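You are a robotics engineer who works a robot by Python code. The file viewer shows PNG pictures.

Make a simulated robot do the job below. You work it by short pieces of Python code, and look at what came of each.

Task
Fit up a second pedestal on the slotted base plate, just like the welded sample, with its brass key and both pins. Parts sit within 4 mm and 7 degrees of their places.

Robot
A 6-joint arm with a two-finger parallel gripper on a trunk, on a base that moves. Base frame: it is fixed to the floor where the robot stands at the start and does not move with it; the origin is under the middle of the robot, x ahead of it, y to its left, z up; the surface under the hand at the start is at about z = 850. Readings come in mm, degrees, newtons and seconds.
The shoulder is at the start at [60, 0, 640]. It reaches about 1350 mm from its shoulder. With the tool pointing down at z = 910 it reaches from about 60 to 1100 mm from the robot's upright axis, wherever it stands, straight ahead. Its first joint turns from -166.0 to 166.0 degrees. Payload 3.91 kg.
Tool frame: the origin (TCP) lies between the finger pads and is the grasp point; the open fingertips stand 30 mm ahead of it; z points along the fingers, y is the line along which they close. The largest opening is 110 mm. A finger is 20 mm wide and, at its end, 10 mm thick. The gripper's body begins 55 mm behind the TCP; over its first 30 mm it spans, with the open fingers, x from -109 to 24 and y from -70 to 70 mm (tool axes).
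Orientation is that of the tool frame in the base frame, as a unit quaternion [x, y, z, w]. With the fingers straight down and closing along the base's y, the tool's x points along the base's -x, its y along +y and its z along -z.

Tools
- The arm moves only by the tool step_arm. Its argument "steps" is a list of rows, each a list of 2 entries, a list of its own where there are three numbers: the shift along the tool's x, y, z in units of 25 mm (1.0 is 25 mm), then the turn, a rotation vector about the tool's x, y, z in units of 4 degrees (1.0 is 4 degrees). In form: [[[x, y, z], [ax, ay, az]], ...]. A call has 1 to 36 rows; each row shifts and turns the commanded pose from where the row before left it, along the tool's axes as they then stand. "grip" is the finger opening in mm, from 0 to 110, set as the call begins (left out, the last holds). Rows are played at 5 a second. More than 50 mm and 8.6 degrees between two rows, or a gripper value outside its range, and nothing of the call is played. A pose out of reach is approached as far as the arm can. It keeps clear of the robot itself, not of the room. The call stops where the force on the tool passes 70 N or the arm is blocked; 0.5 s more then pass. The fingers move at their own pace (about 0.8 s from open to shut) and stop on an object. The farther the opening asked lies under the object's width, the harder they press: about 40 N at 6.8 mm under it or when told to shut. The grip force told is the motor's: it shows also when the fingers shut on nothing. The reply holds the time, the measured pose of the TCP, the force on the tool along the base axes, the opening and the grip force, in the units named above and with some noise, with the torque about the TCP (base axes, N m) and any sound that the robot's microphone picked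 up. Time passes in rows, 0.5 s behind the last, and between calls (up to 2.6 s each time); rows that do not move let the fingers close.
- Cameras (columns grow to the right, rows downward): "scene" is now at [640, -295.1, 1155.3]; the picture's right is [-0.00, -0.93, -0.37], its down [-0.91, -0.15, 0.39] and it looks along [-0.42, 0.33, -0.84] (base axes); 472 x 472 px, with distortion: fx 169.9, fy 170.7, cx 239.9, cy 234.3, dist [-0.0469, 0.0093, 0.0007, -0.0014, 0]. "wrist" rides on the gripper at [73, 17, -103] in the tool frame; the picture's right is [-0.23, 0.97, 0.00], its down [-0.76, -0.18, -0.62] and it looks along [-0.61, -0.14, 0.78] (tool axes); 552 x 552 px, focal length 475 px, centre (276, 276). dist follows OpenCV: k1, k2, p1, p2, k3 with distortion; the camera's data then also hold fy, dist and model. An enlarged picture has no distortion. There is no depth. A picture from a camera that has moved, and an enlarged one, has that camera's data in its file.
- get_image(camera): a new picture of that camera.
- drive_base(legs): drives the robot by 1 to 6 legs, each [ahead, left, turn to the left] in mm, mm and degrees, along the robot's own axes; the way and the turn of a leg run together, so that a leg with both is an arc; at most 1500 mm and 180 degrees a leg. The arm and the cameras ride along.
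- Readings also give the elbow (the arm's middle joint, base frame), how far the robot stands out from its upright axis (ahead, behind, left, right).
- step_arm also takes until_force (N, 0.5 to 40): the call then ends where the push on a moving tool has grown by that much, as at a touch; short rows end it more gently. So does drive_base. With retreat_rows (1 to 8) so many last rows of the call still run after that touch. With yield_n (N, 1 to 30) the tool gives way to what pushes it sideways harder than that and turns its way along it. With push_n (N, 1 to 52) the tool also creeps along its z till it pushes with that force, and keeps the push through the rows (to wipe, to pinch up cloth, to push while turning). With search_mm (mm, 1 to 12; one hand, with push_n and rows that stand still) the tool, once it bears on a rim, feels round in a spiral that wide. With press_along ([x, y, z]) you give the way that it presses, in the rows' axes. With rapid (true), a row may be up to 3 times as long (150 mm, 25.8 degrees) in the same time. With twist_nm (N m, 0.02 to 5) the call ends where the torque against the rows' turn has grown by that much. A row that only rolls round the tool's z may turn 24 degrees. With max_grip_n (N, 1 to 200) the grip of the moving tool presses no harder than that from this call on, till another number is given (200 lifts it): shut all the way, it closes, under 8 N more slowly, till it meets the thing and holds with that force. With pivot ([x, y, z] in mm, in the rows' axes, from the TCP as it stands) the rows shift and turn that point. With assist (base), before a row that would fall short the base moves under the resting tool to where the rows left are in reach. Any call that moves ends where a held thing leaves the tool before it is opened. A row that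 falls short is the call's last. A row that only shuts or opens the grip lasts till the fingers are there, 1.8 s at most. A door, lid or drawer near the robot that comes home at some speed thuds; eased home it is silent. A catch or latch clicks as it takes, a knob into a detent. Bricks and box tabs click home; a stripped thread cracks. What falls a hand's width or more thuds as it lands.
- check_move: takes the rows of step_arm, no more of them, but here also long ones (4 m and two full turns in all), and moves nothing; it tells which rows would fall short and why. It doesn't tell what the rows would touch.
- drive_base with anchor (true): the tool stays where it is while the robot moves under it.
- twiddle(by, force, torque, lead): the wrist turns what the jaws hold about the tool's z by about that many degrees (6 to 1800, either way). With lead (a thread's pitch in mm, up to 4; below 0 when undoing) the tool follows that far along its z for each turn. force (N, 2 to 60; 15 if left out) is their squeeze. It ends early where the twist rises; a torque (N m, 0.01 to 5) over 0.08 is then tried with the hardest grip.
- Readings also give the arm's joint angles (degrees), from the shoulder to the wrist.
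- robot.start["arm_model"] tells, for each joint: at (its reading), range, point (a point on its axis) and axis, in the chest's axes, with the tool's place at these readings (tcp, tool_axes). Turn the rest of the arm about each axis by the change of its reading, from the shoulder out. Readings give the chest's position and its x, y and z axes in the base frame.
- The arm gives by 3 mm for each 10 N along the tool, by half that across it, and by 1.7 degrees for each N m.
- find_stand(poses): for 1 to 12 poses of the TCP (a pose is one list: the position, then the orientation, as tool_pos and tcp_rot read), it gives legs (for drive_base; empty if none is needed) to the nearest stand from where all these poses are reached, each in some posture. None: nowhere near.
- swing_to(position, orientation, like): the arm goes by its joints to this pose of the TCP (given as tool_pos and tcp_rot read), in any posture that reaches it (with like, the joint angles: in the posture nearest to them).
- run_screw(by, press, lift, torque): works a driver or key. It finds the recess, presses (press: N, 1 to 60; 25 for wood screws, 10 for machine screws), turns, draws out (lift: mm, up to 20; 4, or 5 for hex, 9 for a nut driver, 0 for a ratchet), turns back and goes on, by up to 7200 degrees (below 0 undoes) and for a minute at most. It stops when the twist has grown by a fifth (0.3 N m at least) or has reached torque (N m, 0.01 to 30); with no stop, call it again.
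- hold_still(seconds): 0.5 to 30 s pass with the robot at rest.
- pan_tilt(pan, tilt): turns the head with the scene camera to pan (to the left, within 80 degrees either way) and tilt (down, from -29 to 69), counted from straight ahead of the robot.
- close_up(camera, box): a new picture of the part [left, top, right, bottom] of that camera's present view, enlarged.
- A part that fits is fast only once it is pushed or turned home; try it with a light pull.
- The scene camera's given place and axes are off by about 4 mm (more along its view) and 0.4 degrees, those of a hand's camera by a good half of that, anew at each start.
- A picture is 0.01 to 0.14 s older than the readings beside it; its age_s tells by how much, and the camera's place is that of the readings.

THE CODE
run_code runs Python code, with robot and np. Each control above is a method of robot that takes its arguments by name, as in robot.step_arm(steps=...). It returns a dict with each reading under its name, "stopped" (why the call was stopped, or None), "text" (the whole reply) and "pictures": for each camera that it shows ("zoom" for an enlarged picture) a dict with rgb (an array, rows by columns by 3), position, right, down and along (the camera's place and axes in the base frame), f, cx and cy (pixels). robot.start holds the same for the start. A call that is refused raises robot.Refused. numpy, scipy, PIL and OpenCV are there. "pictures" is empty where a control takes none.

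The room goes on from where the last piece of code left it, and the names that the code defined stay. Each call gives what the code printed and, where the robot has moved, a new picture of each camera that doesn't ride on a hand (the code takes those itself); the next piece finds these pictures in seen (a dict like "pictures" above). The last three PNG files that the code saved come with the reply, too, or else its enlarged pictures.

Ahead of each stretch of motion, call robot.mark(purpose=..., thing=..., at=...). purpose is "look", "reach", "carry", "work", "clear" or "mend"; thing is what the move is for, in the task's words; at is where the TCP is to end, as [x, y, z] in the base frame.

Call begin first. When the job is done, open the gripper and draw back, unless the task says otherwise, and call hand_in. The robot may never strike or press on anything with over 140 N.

Request:
begin()

```text
The code runs in /workdir/runs/start0.
t: 0.0
tool_pos: [570.9, -329.2, 1111.0]
tcp_rot: [0.0, 1.0, 0.0, 0.0]
contact_force: [-0.2, -0.3, 0.4]
moment: [0.0, 0.0, 0.01]
width: 110.0
grasp_force: 0.2
joint angles: [32.9, 1.5, 0.0, 84.1, 0.0, 94.3, -32.8]
elbow: [111.8, -36.4, 1233.7]
robot x, y, heading: [0.6, -1.5, -0.1]
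stands out: [684.0, 305.0, 305.0, 399.0]
chest position: [61.5, -1.3, 638.6]
chest axes: [[1.0, 0.0, -0.0028], [0.0, 1.0, 0.0012], [0.0028, -0.0012, 1.0]]
head pan, tilt: [21.5, 25.0]
at 0 s; pictures: scene
```

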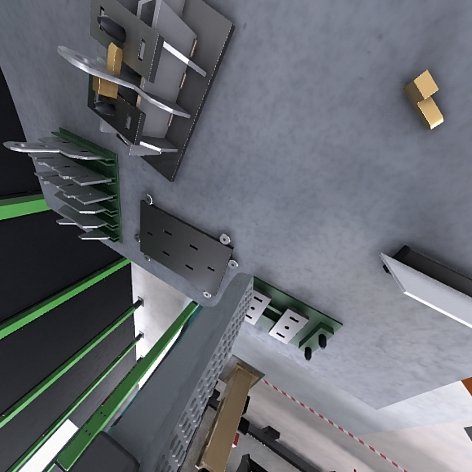

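```python
import json
from PIL import Image
s=robot.start
for k,v in s.items():
    if k!='pictures': print(k, v)
for k,v in s['pictures'].items():
    print(k,{a:(b if a!='rgb' else b.shape) for a,b in v.items()})
r=robot.get_image(camera='wrist')
print(r['text'])
p=r['pictures']['wrist']
print({a:(b if a!='rgb' else b.shape) for a,b in p.items()})
Image.fromarray(p['rgb']).save('w.png')
r=robot.get_image(camera='scene')
Image.fromarray(r['pictures']['scene']['rgb']).resize((1416,1416),Image.LANCZOS).save('s.png')
print([m for m in dir(robot) if not m.startswith('_')])
```

```text
stopped None
text t: 0.0
tool_pos: [570.9, -329.2, 1111.0]
tcp_rot: [0.0, 1.0, 0.0, 0.0]
contact_force: [-0.2, -0.3, 0.4]
moment: [0.0, 0.0, 0.01]
width: 110.0
grasp_force: 0.2
joint angles: [32.9, 1.5, 0.0, 84.1, 0.0, 94.3, -32.8]
elbow: [111.8, -36.4, 1233.7]
robot x, y, heading: [0.6, -1.5, -0.1]
stands out: [684.0, 305.0, 305.0, 399.0]
chest position: [61.5, -1.3, 638.6]
chest axes: [[1.0, 0.0, -0.0028], [0.0, 1.0, 0.0012], [0.0028, -0.0012, 1.0]]
head pan, tilt: [21.5, 25.0]
t 0.0
tool_pos [570.9, -329.2, 1111.0]
tcp_rot [0.0, 1.0, 0.0, 0.0]
contact_force [-0.2, -0.3, 0.4]
moment [0.0, 0.0, 0.01]
width 110.0
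grasp_force 0.2
joint angles [32.9, 1.5, 0.0, 84.1, 0.0, 94.3, -32.8]
elbow [111.8, -36.4, 1233.7]
robot x, y, heading [0.6, -1.5, -0.1]
stands out [684.0, 305.0, 305.0, 399.0]
chest position [61.5, -1.3, 638.6]
chest axes [[1.0, 0.0, -0.0028], [0.0, 1.0, 0.0012], [0.0028, -0.0012, 1.0]]
head pan, tilt [21.5, 25.0]
arm_model {'at': [32.86, 1.51, 0.0, 84.07, -0.01, 94.28, -32.84], 'range': [[-164.0, 164.0], [-84.0, 118.0], [0.0, 0.0], [2.0, 147.0], [-164.0, 164.0], [-115.0, 115.0], [-172.0, 172.0]], 'point': [[-1.4, 0.6, -149.3], [-1.8, 0.8, 0.7], [1.7, -1.6, 178.5], [48.5, -32.1, 592.2], [192.0, -124.8, 652.3], [503.5, -326.1, 682.1], [503.9, -326.3, 612.1]], 'axis': [[0.0028, -0.0012, -1.0], [0.5426, 0.84, 0.0005], [0.0, 0.0, 0.0], [0.5426, 0.84, 0.0005], [0.8373, -0.5409, 0.08], [0.5426, 0.84, 0.0003], [0.0047, -0.0027, -1.0]], 'slides': [False, False, False, False, False, False, False], 'tcp': [504.5, -326.7, 477.1], 'tool_axes': [[-1.0, 0.0004, -0.0047], [0.0004, 1.0, -0.0027], [0.0047, -0.0027, -1.0]]}
scene {'position': array([ 640. , -295.1, 1155.3]), 'right': array([-7.000e-04, -9.303e-01, -3.667e-01]), 'down': array([-0.9064, -0.1544,  0.3933]), 'along': array([-0.4225,  0.3326, -0.8431]), 'f': 169.9, 'cx': 239.9, 'cy': 234.3, 'fy': 170.7, 'dist': array([-0.0469,  0.0093,  0.0007, -0.0014,  0.    ]), 'model': 'radial', 'age_s': 0.031, 'rgb': (472, 472, 3)}
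wrist {'position': array([ 497.9, -311.3, 1214.3]), 'right': array([0.2275, 0.9738, 0.    ]), 'down': array([ 0.7613, -0.1779,  0.6236]), 'along': array([ 0.6072, -0.1419, -0.7817]), 'f': 475.0, 'cx': 276.0, 'cy': 276.0, 'age_s': 0.033, 'rgb': (552, 552, 3)}
taken
{'position': array([ 497.9, -311.3, 1214.3]), 'right': array([0.2275, 0.9738, 0.    ]), 'down': array([ 0.7613, -0.1779,  0.6236]), 'along': array([ 0.6072, -0.1419, -0.7817]), 'f': 475.0, 'cx': 276.0, 'cy': 276.0, 'age_s': 0.033, 'rgb': (552, 552, 3)}
['Refused', 'start']
at 0 s; pictures: w.png, s.png
```

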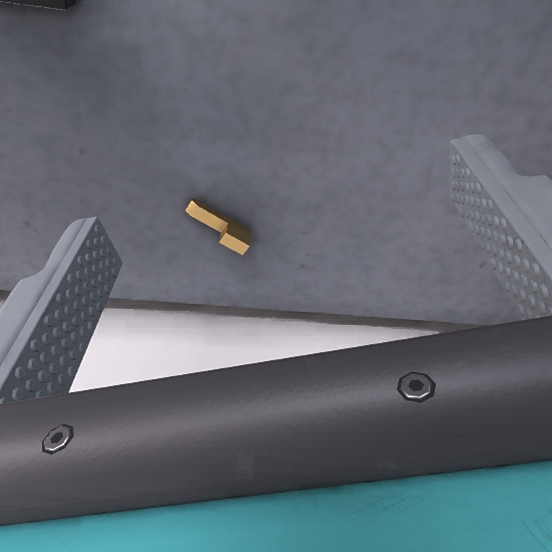

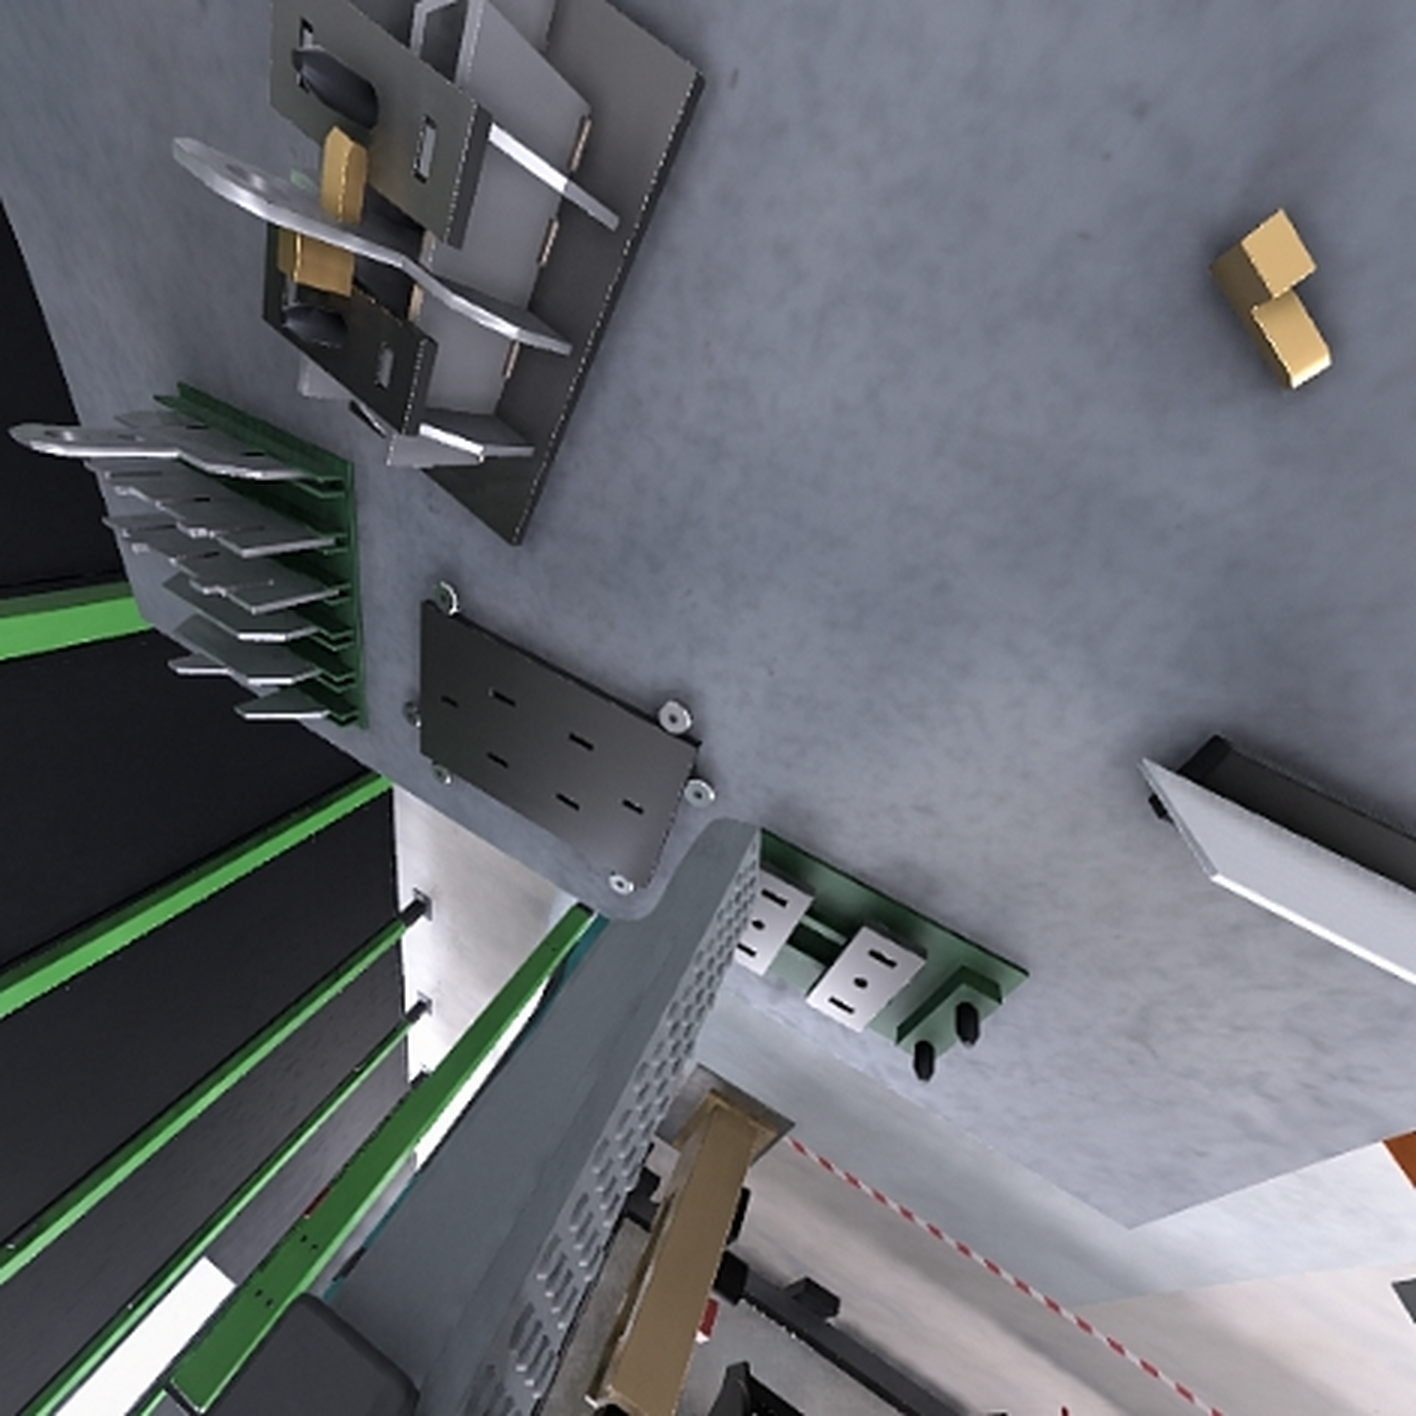

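```python
def cu(cam,box,name=None):
    r=robot.close_up(camera=cam,box=list(box))
    p=r['pictures']['zoom']
    if name: Image.fromarray(p['rgb']).save(name)
    return p
p1=cu('scene',[40,0,240,200],'a.png')
print({a:(b if a!='rgb' else b.shape) for a,b in p1.items()})
p2=cu('scene',[0,115,135,250],'b.png')
p3=cu('scene',[125,180,255,310],'c.png')
print({a:(b if a!='rgb' else b.shape) for a,b in p3.items()})
```

```text
{'position': array([ 640. , -295.1, 1155.3]), 'right': array([-7.000e-04, -9.303e-01, -3.667e-01]), 'down': array([-0.9064, -0.1544,  0.3933]), 'along': array([-0.4225,  0.3326, -0.8431]), 'f': 374.6, 'cx': 467.9, 'cy': 547.4, 'age_s': 0.031, 'rgb': (472, 472, 3)}
{'position': array([ 640. , -295.1, 1155.3]), 'right': array([-7.000e-04, -9.303e-01, -3.667e-01]), 'down': array([-0.9064, -0.1544,  0.3933]), 'along': array([-0.4225,  0.3326, -0.8431]), 'f': 602.6, 'cx': 417.5, 'cy': 197.2, 'age_s': 0.031, 'rgb': (472, 472, 3)}
at 0 s; pictures: a.png, b.png, c.png
```

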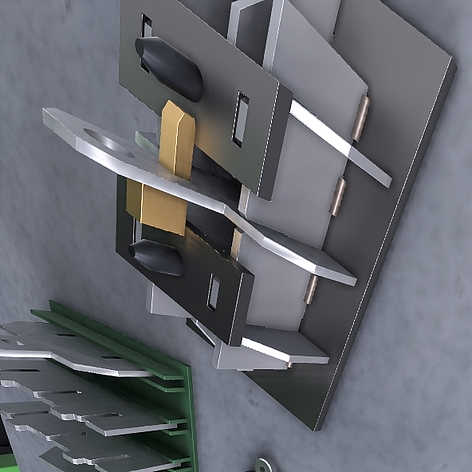

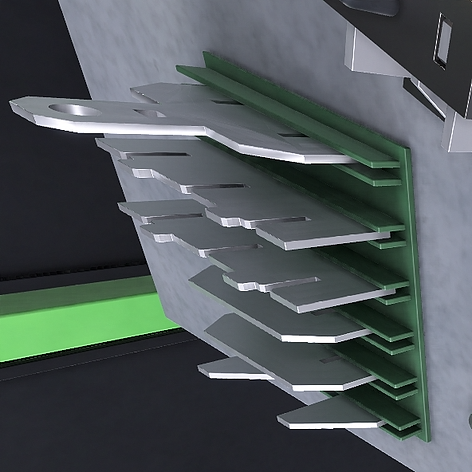

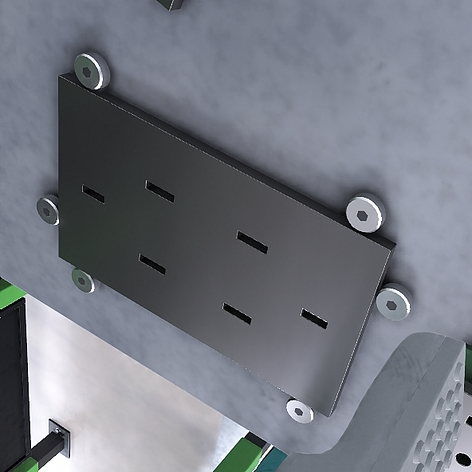

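```python
import cv2
from scipy.spatial.transform import Rotation as Rot
np.set_printoptions(precision=2,suppress=True,linewidth=160)
def proj(p,X):
    X=np.asarray(X,float); d=X-p['position']
    x=d@p['right']; y=d@p['down']; z=d@p['along']
    x=x/z; y=y/z
    if 'dist' in p:
        k1,k2,p1,p2,k3=p['dist']; r2=x*x+y*y
        rad=1+k1*r2+k2*r2**2+k3*r2**3
        x,y=x*rad+2*p1*x*y+p2*(r2+2*x*x), y*rad+p1*(r2+2*y*y)+2*p2*x*y
    return np.stack([p['cx']+p['f']*x,p['cy']+p.get('fy',p['f'])*y],-1),z
def ray(p,u,v):
    x=(u-p['cx'])/p['f']; y=(v-p['cy'])/p.get('fy',p['f'])
    if 'dist' in p:
        q=cv2.undistortPointsIter(np.array([[[x,y]]],float),np.eye(3),np.array(p['dist']),None,None,(3,100,1e-9))[0,0]; x,y=q
    d=p['along']+x*p['right']+y*p['down']
    return d/np.linalg.norm(d)
def onz(p,u,v,z):
    d=ray(p,u,v); return p['position']+d*(z-p['position'][2])/d[2]
def tiles(cam,box,n,m=None):
    m=m or n
    l,t,r,b=box; out=[]
    w=(r-l)/n; h=(b-t)/m
    S=472 if cam=='scene' else 552
    for i in range(n):
        for j in range(m):
            out.append(cu(cam,[max(0,l+i*w-4),max(0,t+j*h-4),min(S,l+(i+1)*w+4),min(S,t+(j+1)*h+4)]))
    return out
def sample(ps,X):
    img=np.zeros(X.shape[:2]+(3,),np.uint8); best=np.full(X.shape[:2],-1e9)
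    for p in ps:
        uv,z=proj(p,X); H,W=p['rgb'].shape[:2]
        uv=uv-0.5
        m=np.minimum(np.minimum(uv[...,0],W-1-uv[...,0]),np.minimum(uv[...,1],H-1-uv[...,1]))
        sc=m+ (0 if 'dist' in p else 1000)+p['f']*0
        ok=(z>0)&(m>0)&(sc>best)
        if not ok.any(): continue
        im=cv2.remap(p['rgb'],uv[...,0].astype(np.float32),uv[...,1].astype(np.float32),cv2.INTER_CUBIC)
        img[ok]=im[ok]; best[ok]=sc[ok]
    return img
def ortho(ps,x0,x1,y0,y1,z,s=1.0,grid=50):
    xs=x1-(np.arange(int((x1-x0)*s))+.5)/s; ys=y1-(np.arange(int((y1-y0)*s))+.5)/s
    X=np.stack(np.broadcast_arrays(xs[:,None],ys[None,:],z*np.ones((1,1))),-1)
    img=sample(ps,X)
    if grid:
        ov=img.copy()
        for x in range(int(np.ceil(x0/grid))*grid,int(x1)+1,grid):
            r=int((x1-x)*s); cv2.line(ov,(0,r),(img.shape[1],r),(255,255,0),1); cv2.putText(img,str(x),(2,r-2),0,.4,(255,255,0),1);cv2.putText(ov,str(x),(2,r-2),0,.4,(255,255,0),1)
        for y in range(int(np.ceil(y0/grid))*grid,int(y1)+1,grid):
            c=int((y1-y)*s); cv2.line(ov,(c,0),(c,img.shape[0]),(255,255,0),1); cv2.putText(img,str(y),(c+2,12),0,.4,(255,255,0),1);cv2.putText(ov,str(y),(c+2,12),0,.4,(255,255,0),1)
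        img=cv2.addWeighted(img,.75,ov,.25,0)
    return img
def save(img,n): Image.fromarray(img).save(n)
T0=tiles('scene',[0,0,472,400],6,5)
S0=robot.get_image(camera='scene')['pictures']['scene']
save(ortho(T0+[S0],150,950,-800,600,850,1.0,100),'o.png')
```

```text
at 0 s; pictures: o.png
```

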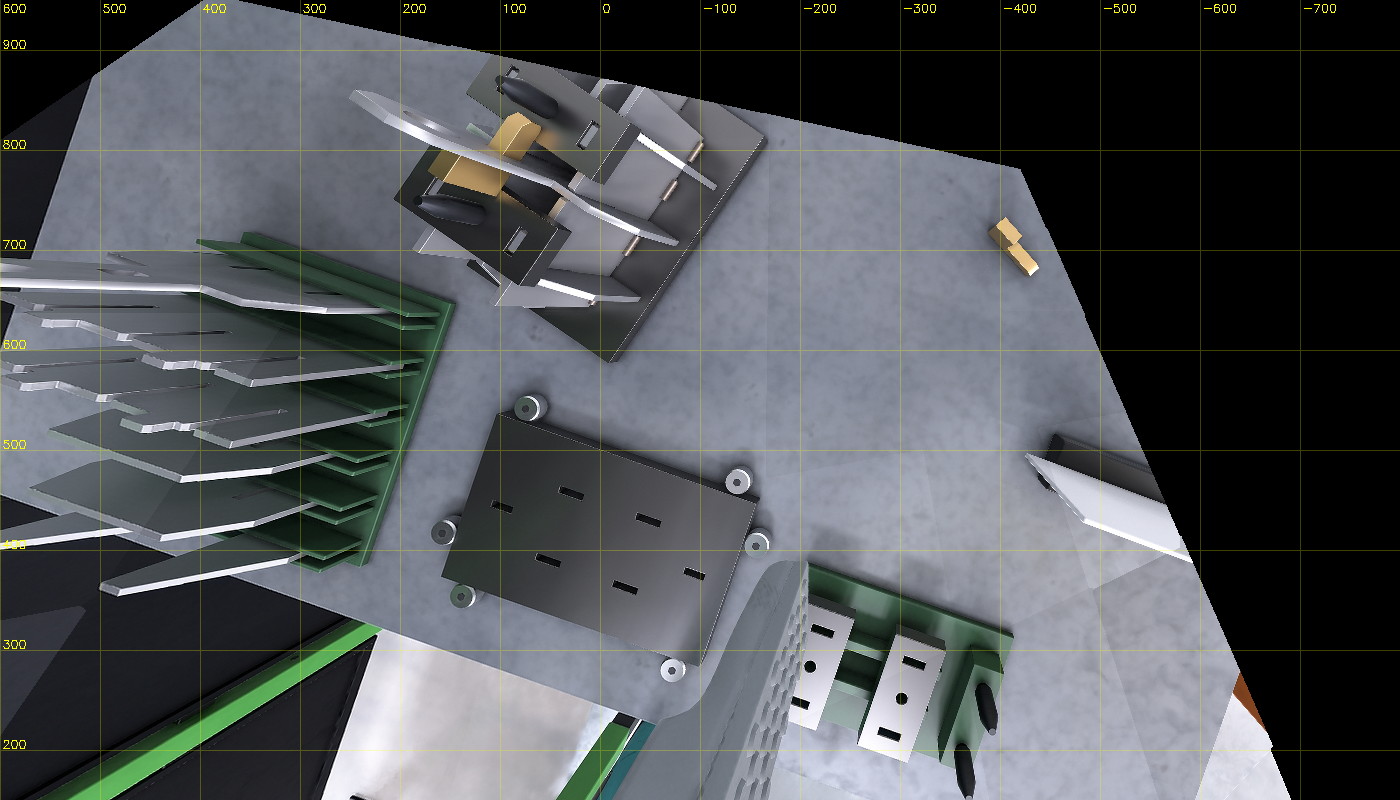

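```python
def view(ps,pos,target,fov,N=1000,up=(0,0,1),M=None):
    M=M or N
    a=np.array(target,float)-pos; a/=np.linalg.norm(a)
    r=np.cross(a,up); r/=np.linalg.norm(r); d=np.cross(a,r)
    f=N/2/np.tan(np.radians(fov/2))
    u=(np.arange(N)+.5-N/2)/f; v=(np.arange(M)+.5-M/2)/f
    X=pos+300*(a+u[None,:,None]*r+v[:,None,None]*d)
    return dict(rgb=sample(ps,X),position=np.array(pos),right=r,down=d,along=a,f=f,cx=N/2,cy=M/2)
def gam(img,g=0.7): return (255*(img/255.)**g).astype(np.uint8)
V0s=view(T0+[S0],S0['position'],[740,0,930],55,1100); save(gam(V0s['rgb']),'a.png')
V0r=view(T0+[S0],S0['position'],[540,290,910],36,1100); save(gam(V0r['rgb']),'b.png')
V0c=view(T0+[S0],S0['position'],[290,-300,880],32,1000); save(gam(V0c['rgb']),'c.png')
```

```text
at 0 s; pictures: a.png, b.png, c.png
```

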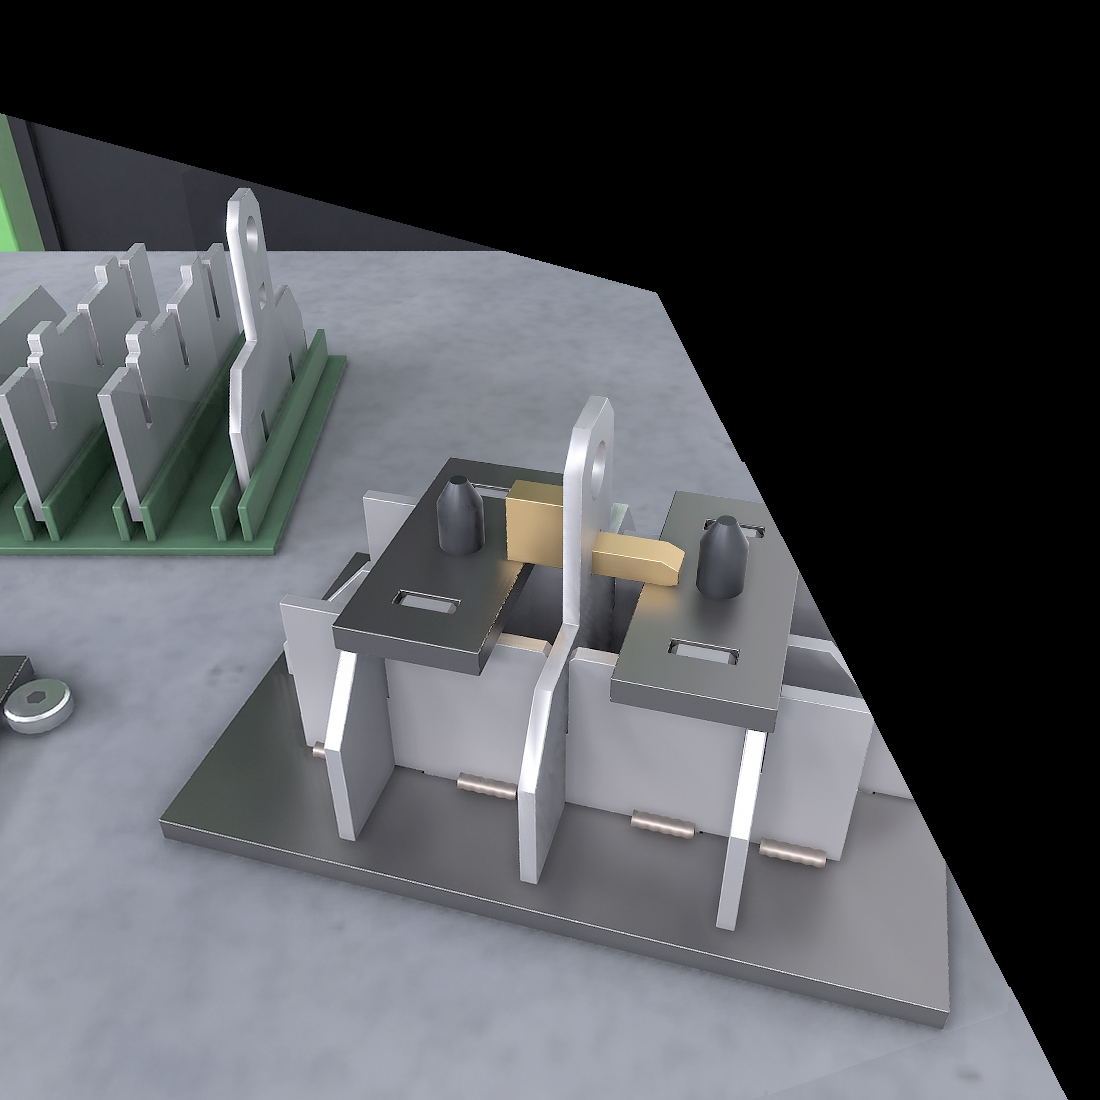

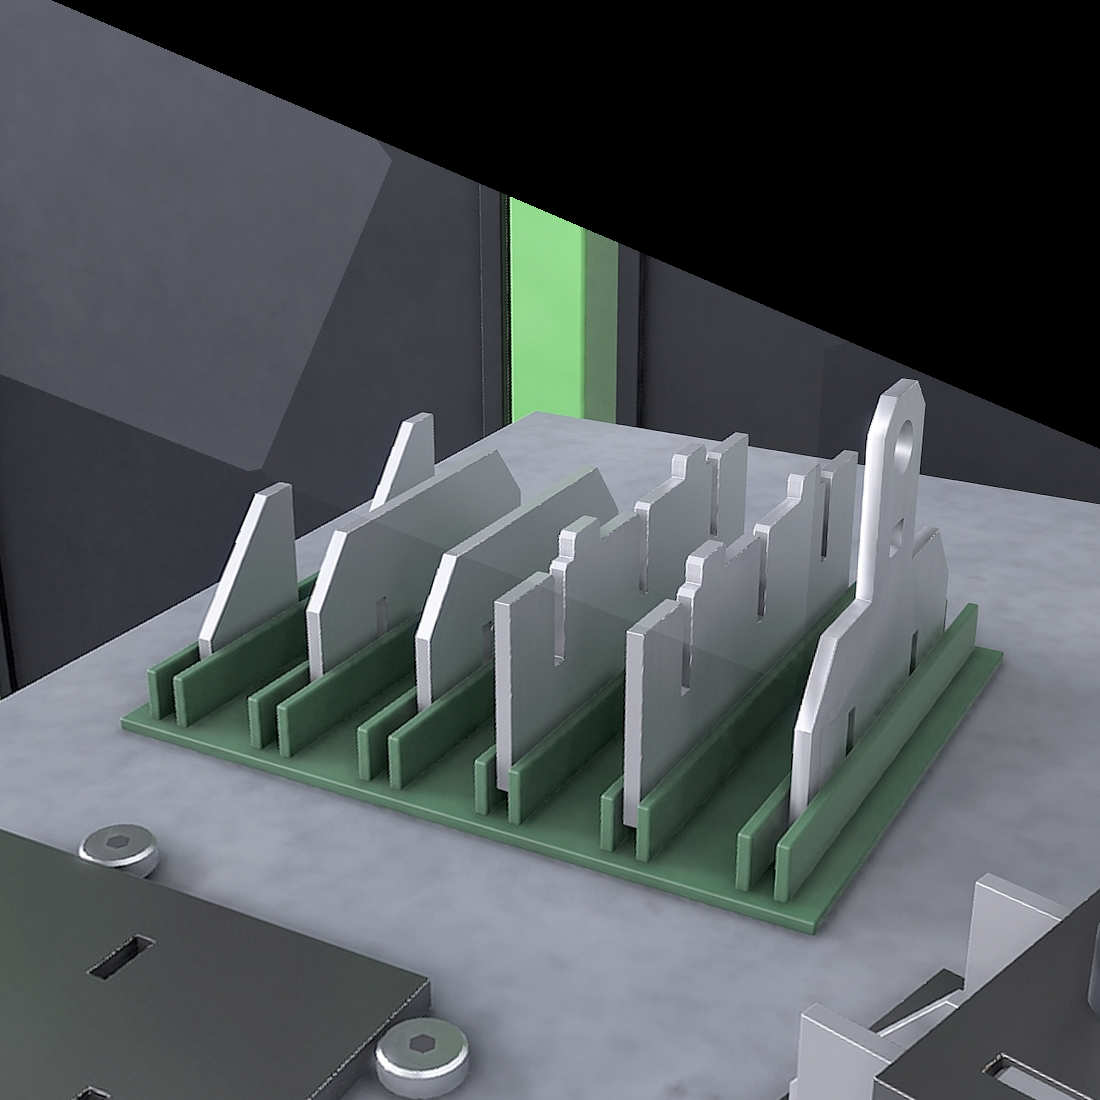

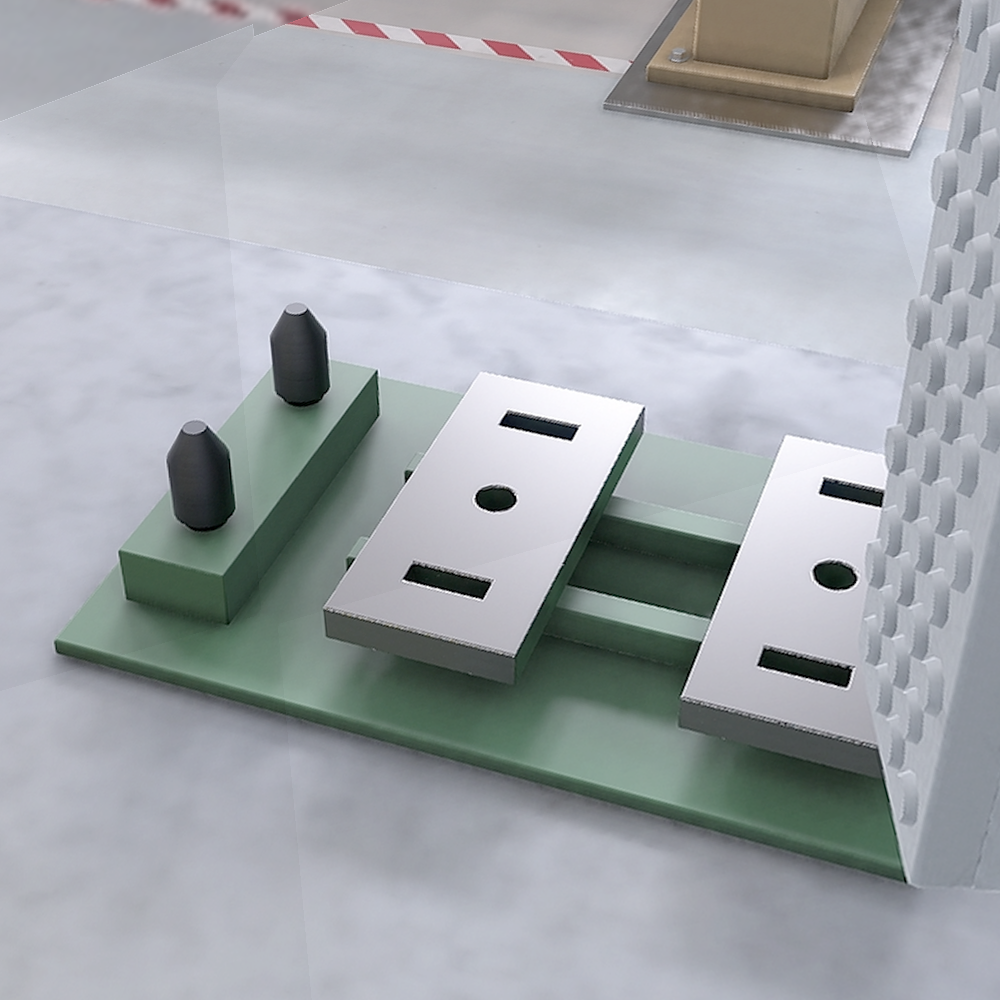

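```python
V=view(T0+[S0],S0['position'],[470,-520,880],45,900); save(gam(V['rgb']),'a.png')
V0k=view(T0+[S0],S0['position'],[700,-410,860],16,800,up=(1,0,0)); save(gam(V0k['rgb']),'b.png')
W0k=cu('wrist',[172,180,264,272]); save(W0k['rgb'],'c.png')
```

```text
at 0 s; pictures: a.png, b.png, c.png
```

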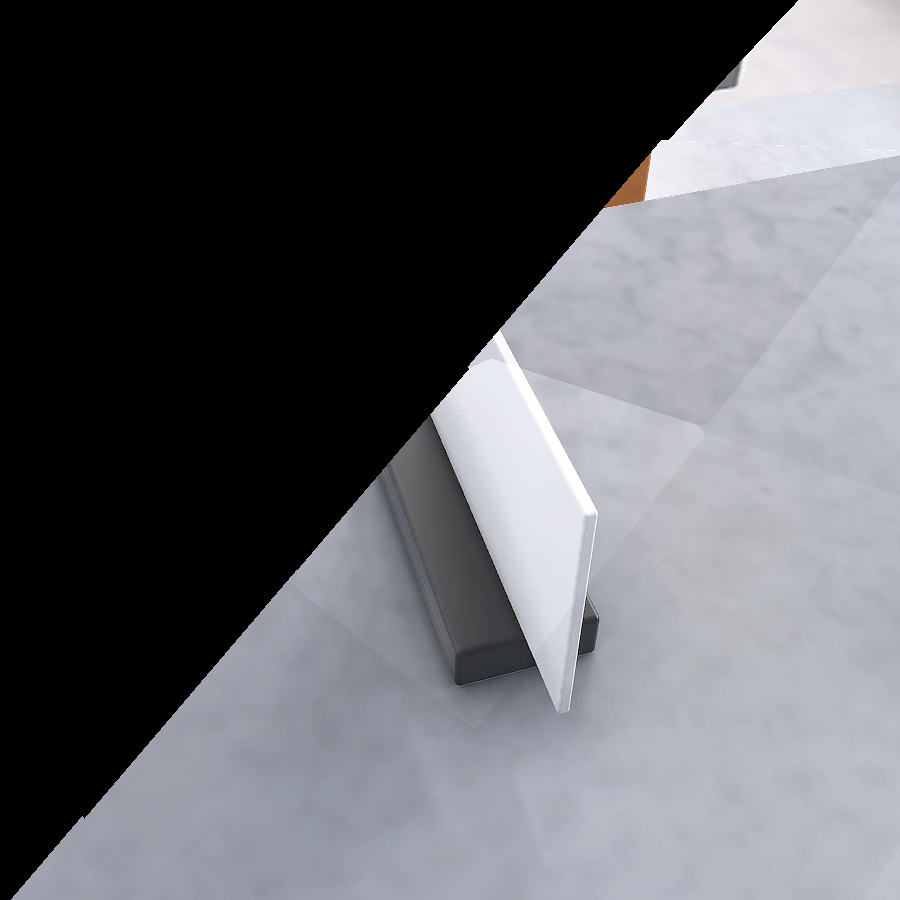

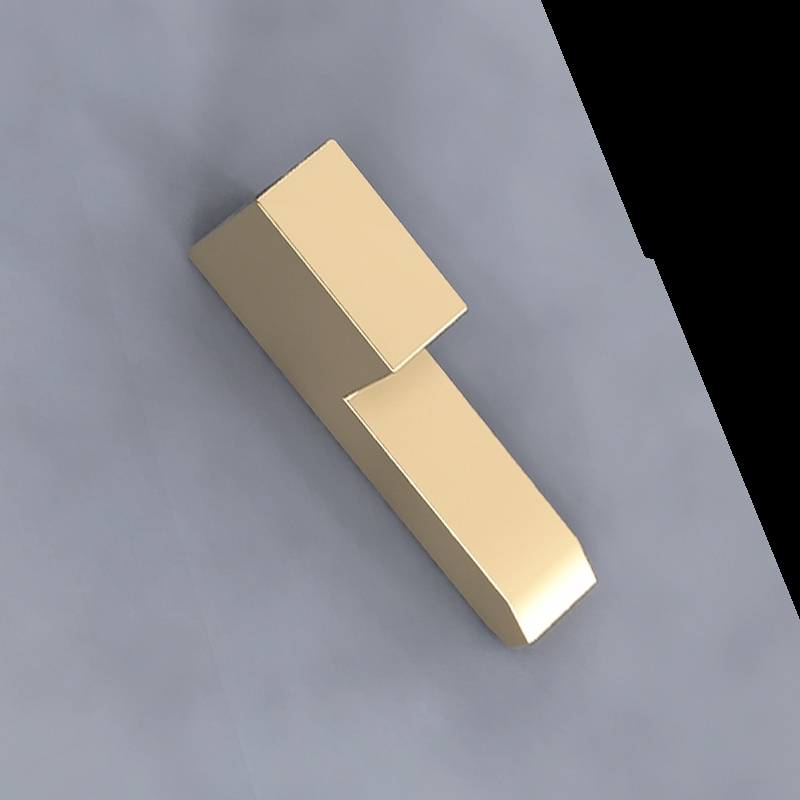

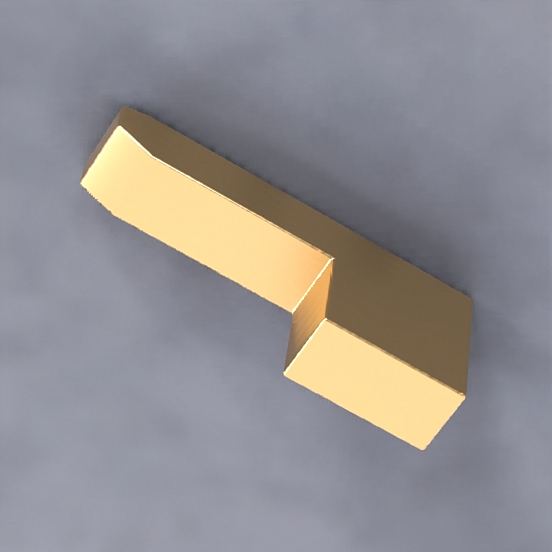

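```python
def tri(obs):
    A=np.zeros((3,3)); b=np.zeros(3); L=[]
    for p,u,v in obs:
        d=ray(p,u,v); M=np.eye(3)-np.outer(d,d); A+=M; b+=M@p['position']; L.append((M,p['position']))
    X=np.linalg.solve(A,b)
    return X,[round(float(np.linalg.norm(M@(X-o))),2) for M,o in L]
for a,b in [((331,139),(423,450)),((258,202),(465,396)),((394,371),(326,319)),((467,308),(284,374)),((345,399),(332,259)),((529,642),(121,126)),((597,580),(81,183)),((188,254),(473,297))]:
    print(tri([(V0k,*a),(W0k,*b)]))
save(ortho(T0,260,570,-190,190,858,3.5,50),'o.png')
save(gam(ortho(T0,570,900,-190,190,858,3,50)),'o2.png')
```

```text
(array([ 721.06, -391.74,  889.7 ]), [0.88, 0.88])
(array([ 713.54, -383.72,  889.75]), [0.71, 0.71])
(array([ 697.36, -398.9 ,  888.98]), [0.8, 0.8])
(array([ 704.67, -407.11,  888.97]), [0.88, 0.88])
(array([ 697.12, -399.15,  873.97]), [0.88, 0.88])
(array([ 672.25, -422.15,  870.09]), [0.86, 0.86])
(array([ 679.5 , -430.55,  870.06]), [0.91, 0.91])
(array([ 713.82, -383.9 ,  864.42]), [0.51, 0.51])
at 0 s; pictures: o.png, o2.png
```

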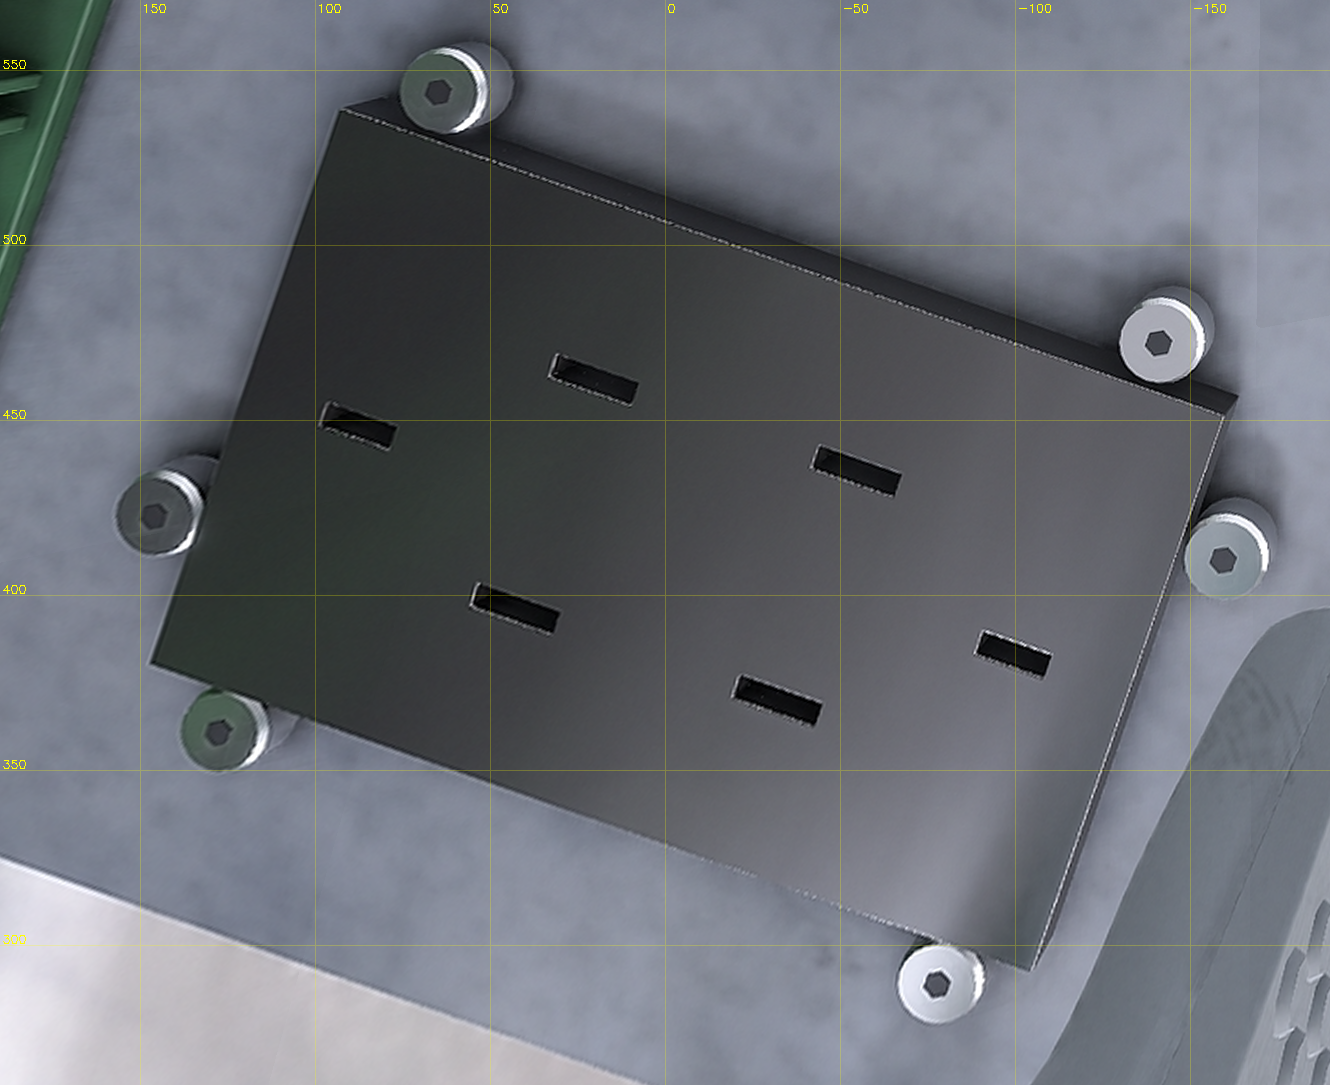

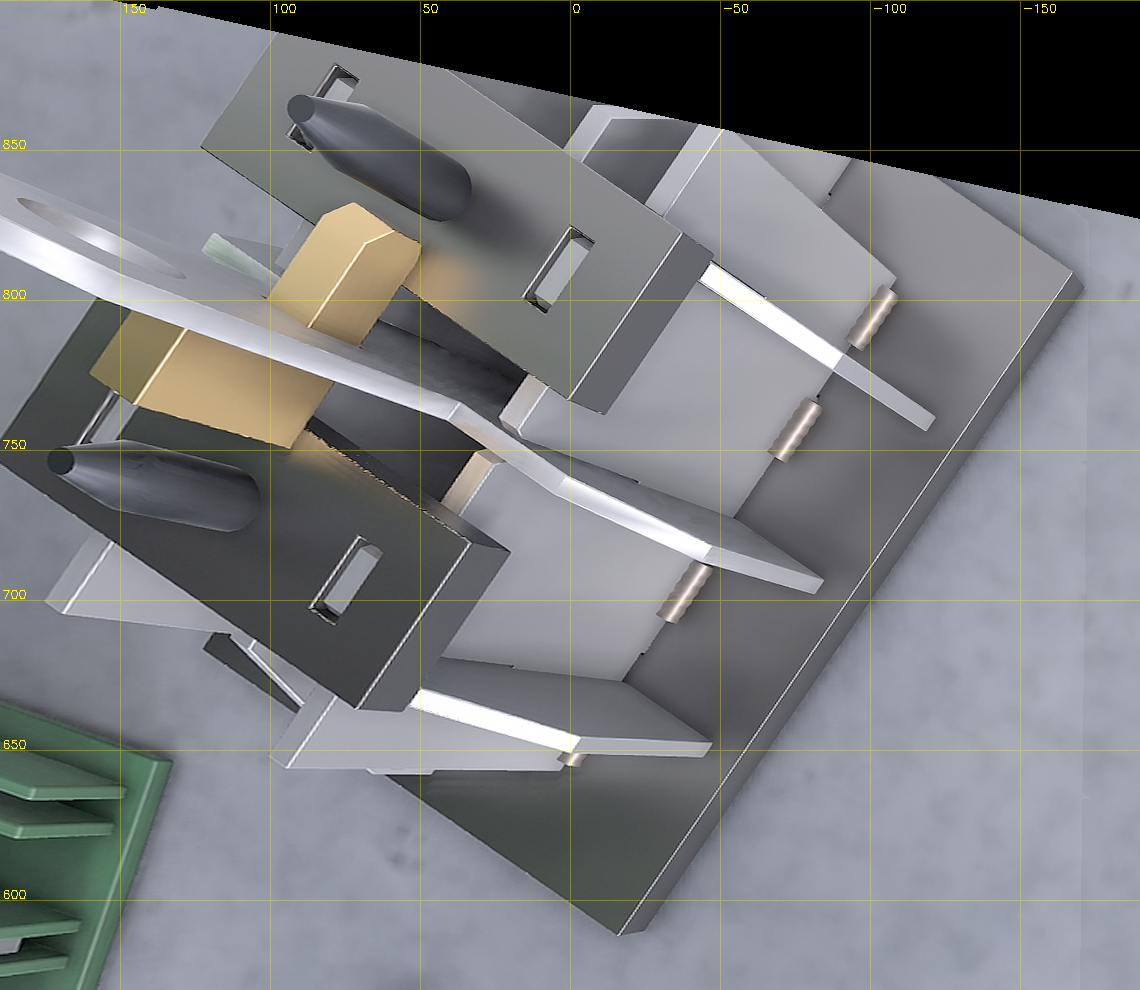

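```python
th=np.radians(19.1)
U=np.array([np.sin(th),np.cos(th),0]); Vv=np.array([np.cos(th),-np.sin(th),0]); Z=np.array([0,0,1.])
def vuz(X): X=np.asarray(X,float); return np.stack([X@Vv,X@U,X@Z],-1)
def xyz(v,u,z): return v*Vv+u*U+z*Z
def onpl(p,u,v,n,c):
    d=ray(p,u,v); return p['position']+d*(c-p['position']@n)/(d@n)
for q in [(813,922),(121,718),(1003,651)]: print('rack',vuz(onz(V0r,*q,854)))
print('rack bottom',vuz(onpl(V0r,813,935,U,vuz(onz(V0r,813,922,854))[1])))
for q in [(776,897),(747,890),(637,858),(612,851),(509,820),(486,814),(389,786),(369,780),(281,755),(261,749),(177,724),(159,719)]:
    print('rail',vuz(onz(V0r,*q,854)))
def plate(name,v,pts):
    print(name); 
    for q in pts: print('  ',q,vuz(onpl(V0r,*q,Vv,v)))
vl=vuz(onz(V0r,776,897,854))[0]-1
plate('lug',vl,[(918,381),(900,386),(880,432),(926,403),(868,600),(834,636),(808,733),(939,530),(947,570),(891,530),(903,518),(891,560)])
v2=vuz(onz(V0r,637,858,854))[0]-1
plate('web2',v2,[(641,635),(636,828),(857,452),(703,561),(723,542),(802,478),(820,465),(768,529)])
v1=vuz(onz(V0r,509,820,854))[0]-1
plate('web1',v1,[(509,604),(509,793),(748,434),(575,533),(597,517)])
for q in [(340,110),(1224,416),(1031,970),(150,663)]:
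    print('base',vuz([570-q[1]/3.5,190-q[0]/3.5,858]))
W0=robot.get_image(camera='wrist')['pictures']['wrist']
TW0=tiles('wrist',[0,0,552,420],4,3)
P0=robot.start
```

```text
rack [562.98 348.34 854.  ]
rack [288.45 346.96 854.  ]
rack [563.65 563.98 854.  ]
rack bottom [563.27 348.34 849.38]
rail [548.14 355.37 854.  ]
rail [538.74 354.59 854.  ]
rail [500.48 354.37 854.  ]
rail [491.51 354.18 854.  ]
rail [452.54 354.52 854.  ]
rail [443.79 354.09 854.  ]
rail [404.67 353.75 854.  ]
rail [396.22 353.81 854.  ]
rail [358.33 353.24 854.  ]
rail [349.28 353.3  854.  ]
rail [310.02 353.42 854.  ]
rail [301.5  353.23 854.  ]
lug
   (918, 381) [547.14 465.86 991.75]
   (900, 386) [547.14 445.85 995.35]
   (880, 432) [547.14 428.3  984.85]
   (926, 403) [547.14 477.78 980.79]
   (868, 600) [547.14 429.57 925.99]
   (834, 636) [547.14 396.96 926.36]
   (808, 733) [547.14 378.25 900.66]
   (939, 530) [547.14 510.03 922.77]
   (947, 570) [547.14 527.09 900.28]
   (891, 530) [547.14 449.09 944.1 ]
   (903, 518) [547.14 462.02 944.  ]
   (891, 560) [547.14 452.   932.09]
web2
   (641, 635) [499.48 355.68 932.96]
   (636, 828) [499.48 355.21 864.51]
   (857, 452) [499.48 553.68 932.04]
   (703, 561) [499.48 401.57 940.66]
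   (723, 542) [499.48 417.87 941.54]
   (802, 478) [499.48 491.13 940.91]
   (820, 465) [499.48 510.15 940.08]
   (768, 529) [499.48 459.01 931.84]
web1
   (509, 604) [451.54 357.69 932.17]
   (509, 793) [451.54 356.42 863.17]
   (748, 434) [451.54 555.66 931.33]
   (575, 533) [451.54 402.6  940.88]
   (597, 517) [451.54 418.88 941.15]
base [478.54 263.98 858.  ]
base [478.57  -3.3  858.  ]
base [310.95  -2.99 858.  ]
base [311.47 263.57 858.  ]
at 0 s; pictures: 049_zoom.png, 050_zoom.png, 051_zoom.png
```

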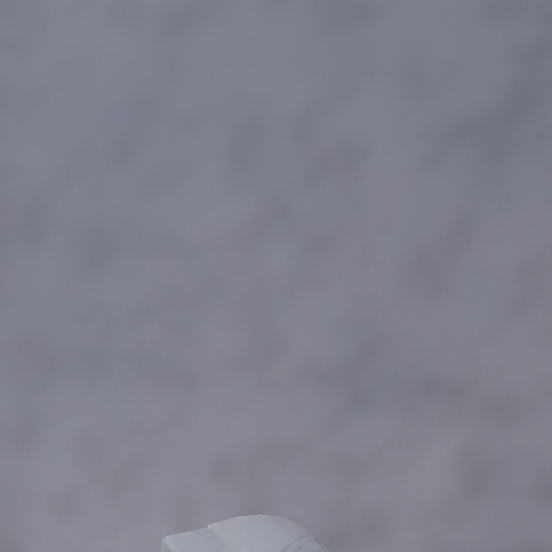

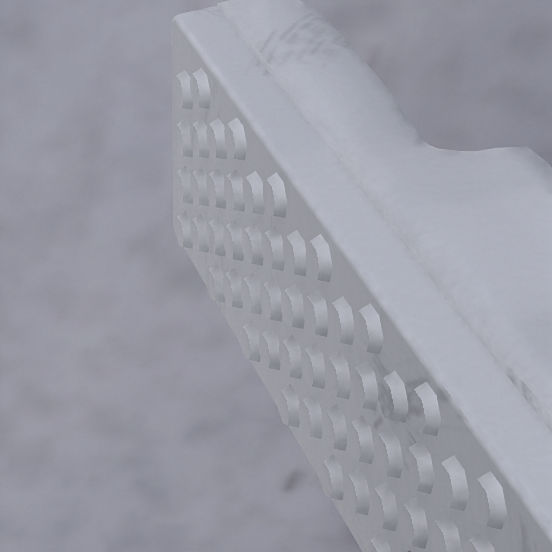

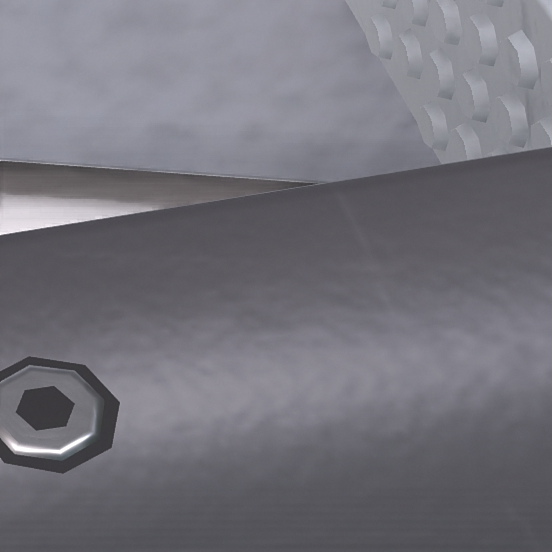

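```python
R0=Rot.from_quat([0,1,0,0])
def Rz(psi): return Rot.from_euler('z',psi,degrees=True)*R0
class St: pass
st=St(); st.p=np.array(P0['tool_pos']); st.R=Rot.from_quat(P0['tcp_rot']); st.last=P0
def meas(r): return np.array(r['tool_pos'],float),Rot.from_quat(r['tcp_rot'])
def rep(r):
    p,R=meas(r); e=(R*R0.inv()).as_euler('zyx',degrees=True)
    zt=vuz(R.apply([0,0,1.]))
    print('t',r['t'],'pos',p,'vuz',vuz(p),'cmd-meas',vuz(st.p-p),'yaw %.2f'%e[0],'lean v,u',np.degrees(zt[:2]),'F(vuz)',vuz(r['contact_force']),'M',vuz(r['moment']),'w',r['width'],'gf',r['grasp_force'],'stopped',r['stopped'])
    known=('t:','tool_pos','tcp_rot','contact_force','moment','width','grasp_force','joint angles','elbow','robot x','stands out','chest','head pan')
    for l in r['text'].split('\n'):
        if not l.startswith(known): print('   |',l)
def rows_for(poses,p=None,R=None):
    p=st.p if p is None else p; R=st.R if R is None else R
    rows=[]
    for q,Q in poses:
        rows.append([(R.inv().apply(q-p)/25).tolist(),((R.inv()*Q).as_rotvec(degrees=True)/4).tolist()]); p,R=q,Q
    return rows
def plan(wps,vmax=40,wmax=7.5,acc=12,smooth=14):
    P=[st.p]+[np.array(w[0],float) for w in wps]; Q=[st.R]
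    for w in wps: Q.append(w[1] if w[1] is not None else Q[-1])
    k=vmax/wmax
    L=[max(np.linalg.norm(P[i+1]-P[i]),k*np.degrees((Q[i].inv()*Q[i+1]).magnitude()),1e-6) for i in range(len(wps))]
    C=np.r_[0,np.cumsum(L)]; T=C[-1]
    n=1
    while True:
        i=np.arange(n); v=np.minimum(vmax,np.minimum((i+.7)*acc,(n-i-.3)*acc))
        if v.sum()>=T: break
        n+=1
    s=np.cumsum(v)*T/v.sum(); out=[]
    Pa=np.array(P)
    for x in s:
        h=min(smooth,x,T-x); xs=x+np.linspace(-h,h,9)
        pos=np.array([np.interp(xs,C,Pa[:,j]).mean() for j in range(3)])
        i=min(max(np.searchsorted(C,x)-1,0),len(L)-1); a=(x-C[i])/L[i]
        out.append((pos,Q[i]*Rot.from_rotvec((Q[i].inv()*Q[i+1]).as_rotvec()*a)))
    out[-1]=(P[-1],Q[-1])
    return out
def play(poses,quiet=False,**kw):
    for i in range(0,len(poses),36):
        ch=poses[i:i+36]
        r=robot.step_arm(steps=rows_for(ch),**kw)
        st.p,st.R=ch[-1]; st.last=r
        if r['stopped']: break
    if not quiet: rep(r)
    return r
def go(wps,vmax=40,wmax=7.5,acc=12,smooth=14,**kw): return play(plan(wps,vmax,wmax,acc,smooth),**kw)
def mark(purpose,thing,at): robot.mark(purpose=purpose,thing=thing,at=[round(float(a),1) for a in at])
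PSI=70.9
mark('reach','first long web plate',xyz(449,456,946))
start_p=st.p.copy(); end_p=xyz(449,456,1075)
r=go([(start_p+(end_p-start_p)*0.36,Rz(PSI*0.36))])
print(r['text']); print({k:{a:b for a,b in v.items() if a!='rgb'} for k,v in r['pictures'].items()})
W1=robot.get_image(camera='wrist')['pictures']['wrist']; save(W1['rgb'],'w.png')
```

```text
t 3.2 pos [ 572.  -106.7 1100.4] vuz [ 575.42   86.34 1100.4 ] cmd-meas [ 0.42 -1.71 -2.36] yaw 25.43 lean v,u [-0.04 -0.16] F(vuz) [-0.4  -0.99 -0.1 ] M [-0.01  0.02  0.  ] w 110.0 gf 0.2 stopped None
   | joints allow a turn about the tool's z of: [210.0, -130.0]
t: 3.2
tool_pos: [572.0, -106.7, 1100.4]
tcp_rot: [-0.22, 0.975, -0.001, -0.001]
contact_force: [-0.7, -0.8, -0.1]
moment: [0.0, 0.02, 0.0]
width: 110.0
grasp_force: 0.2
joint angles: [11.7, -6.8, 0.0, 94.0, -0.1, 92.6, -37.3]
elbow: [36.9, 3.4, 1237.7]
joints allow a turn about the tool's z of: [210.0, -130.0]
robot x, y, heading: [0.6, -1.5, -0.1]
stands out: [682.0, 305.0, 305.0, 305.0]
chest position: [61.9, 1.0, 638.9]
chest axes: [[1.0, 0.0, -0.0024], [0.0, 1.0, 0.0003], [0.0024, -0.0003, 1.0]]
head pan, tilt: [21.5, 25.0]
{}
at 3 s; pictures: scene, w.png
```

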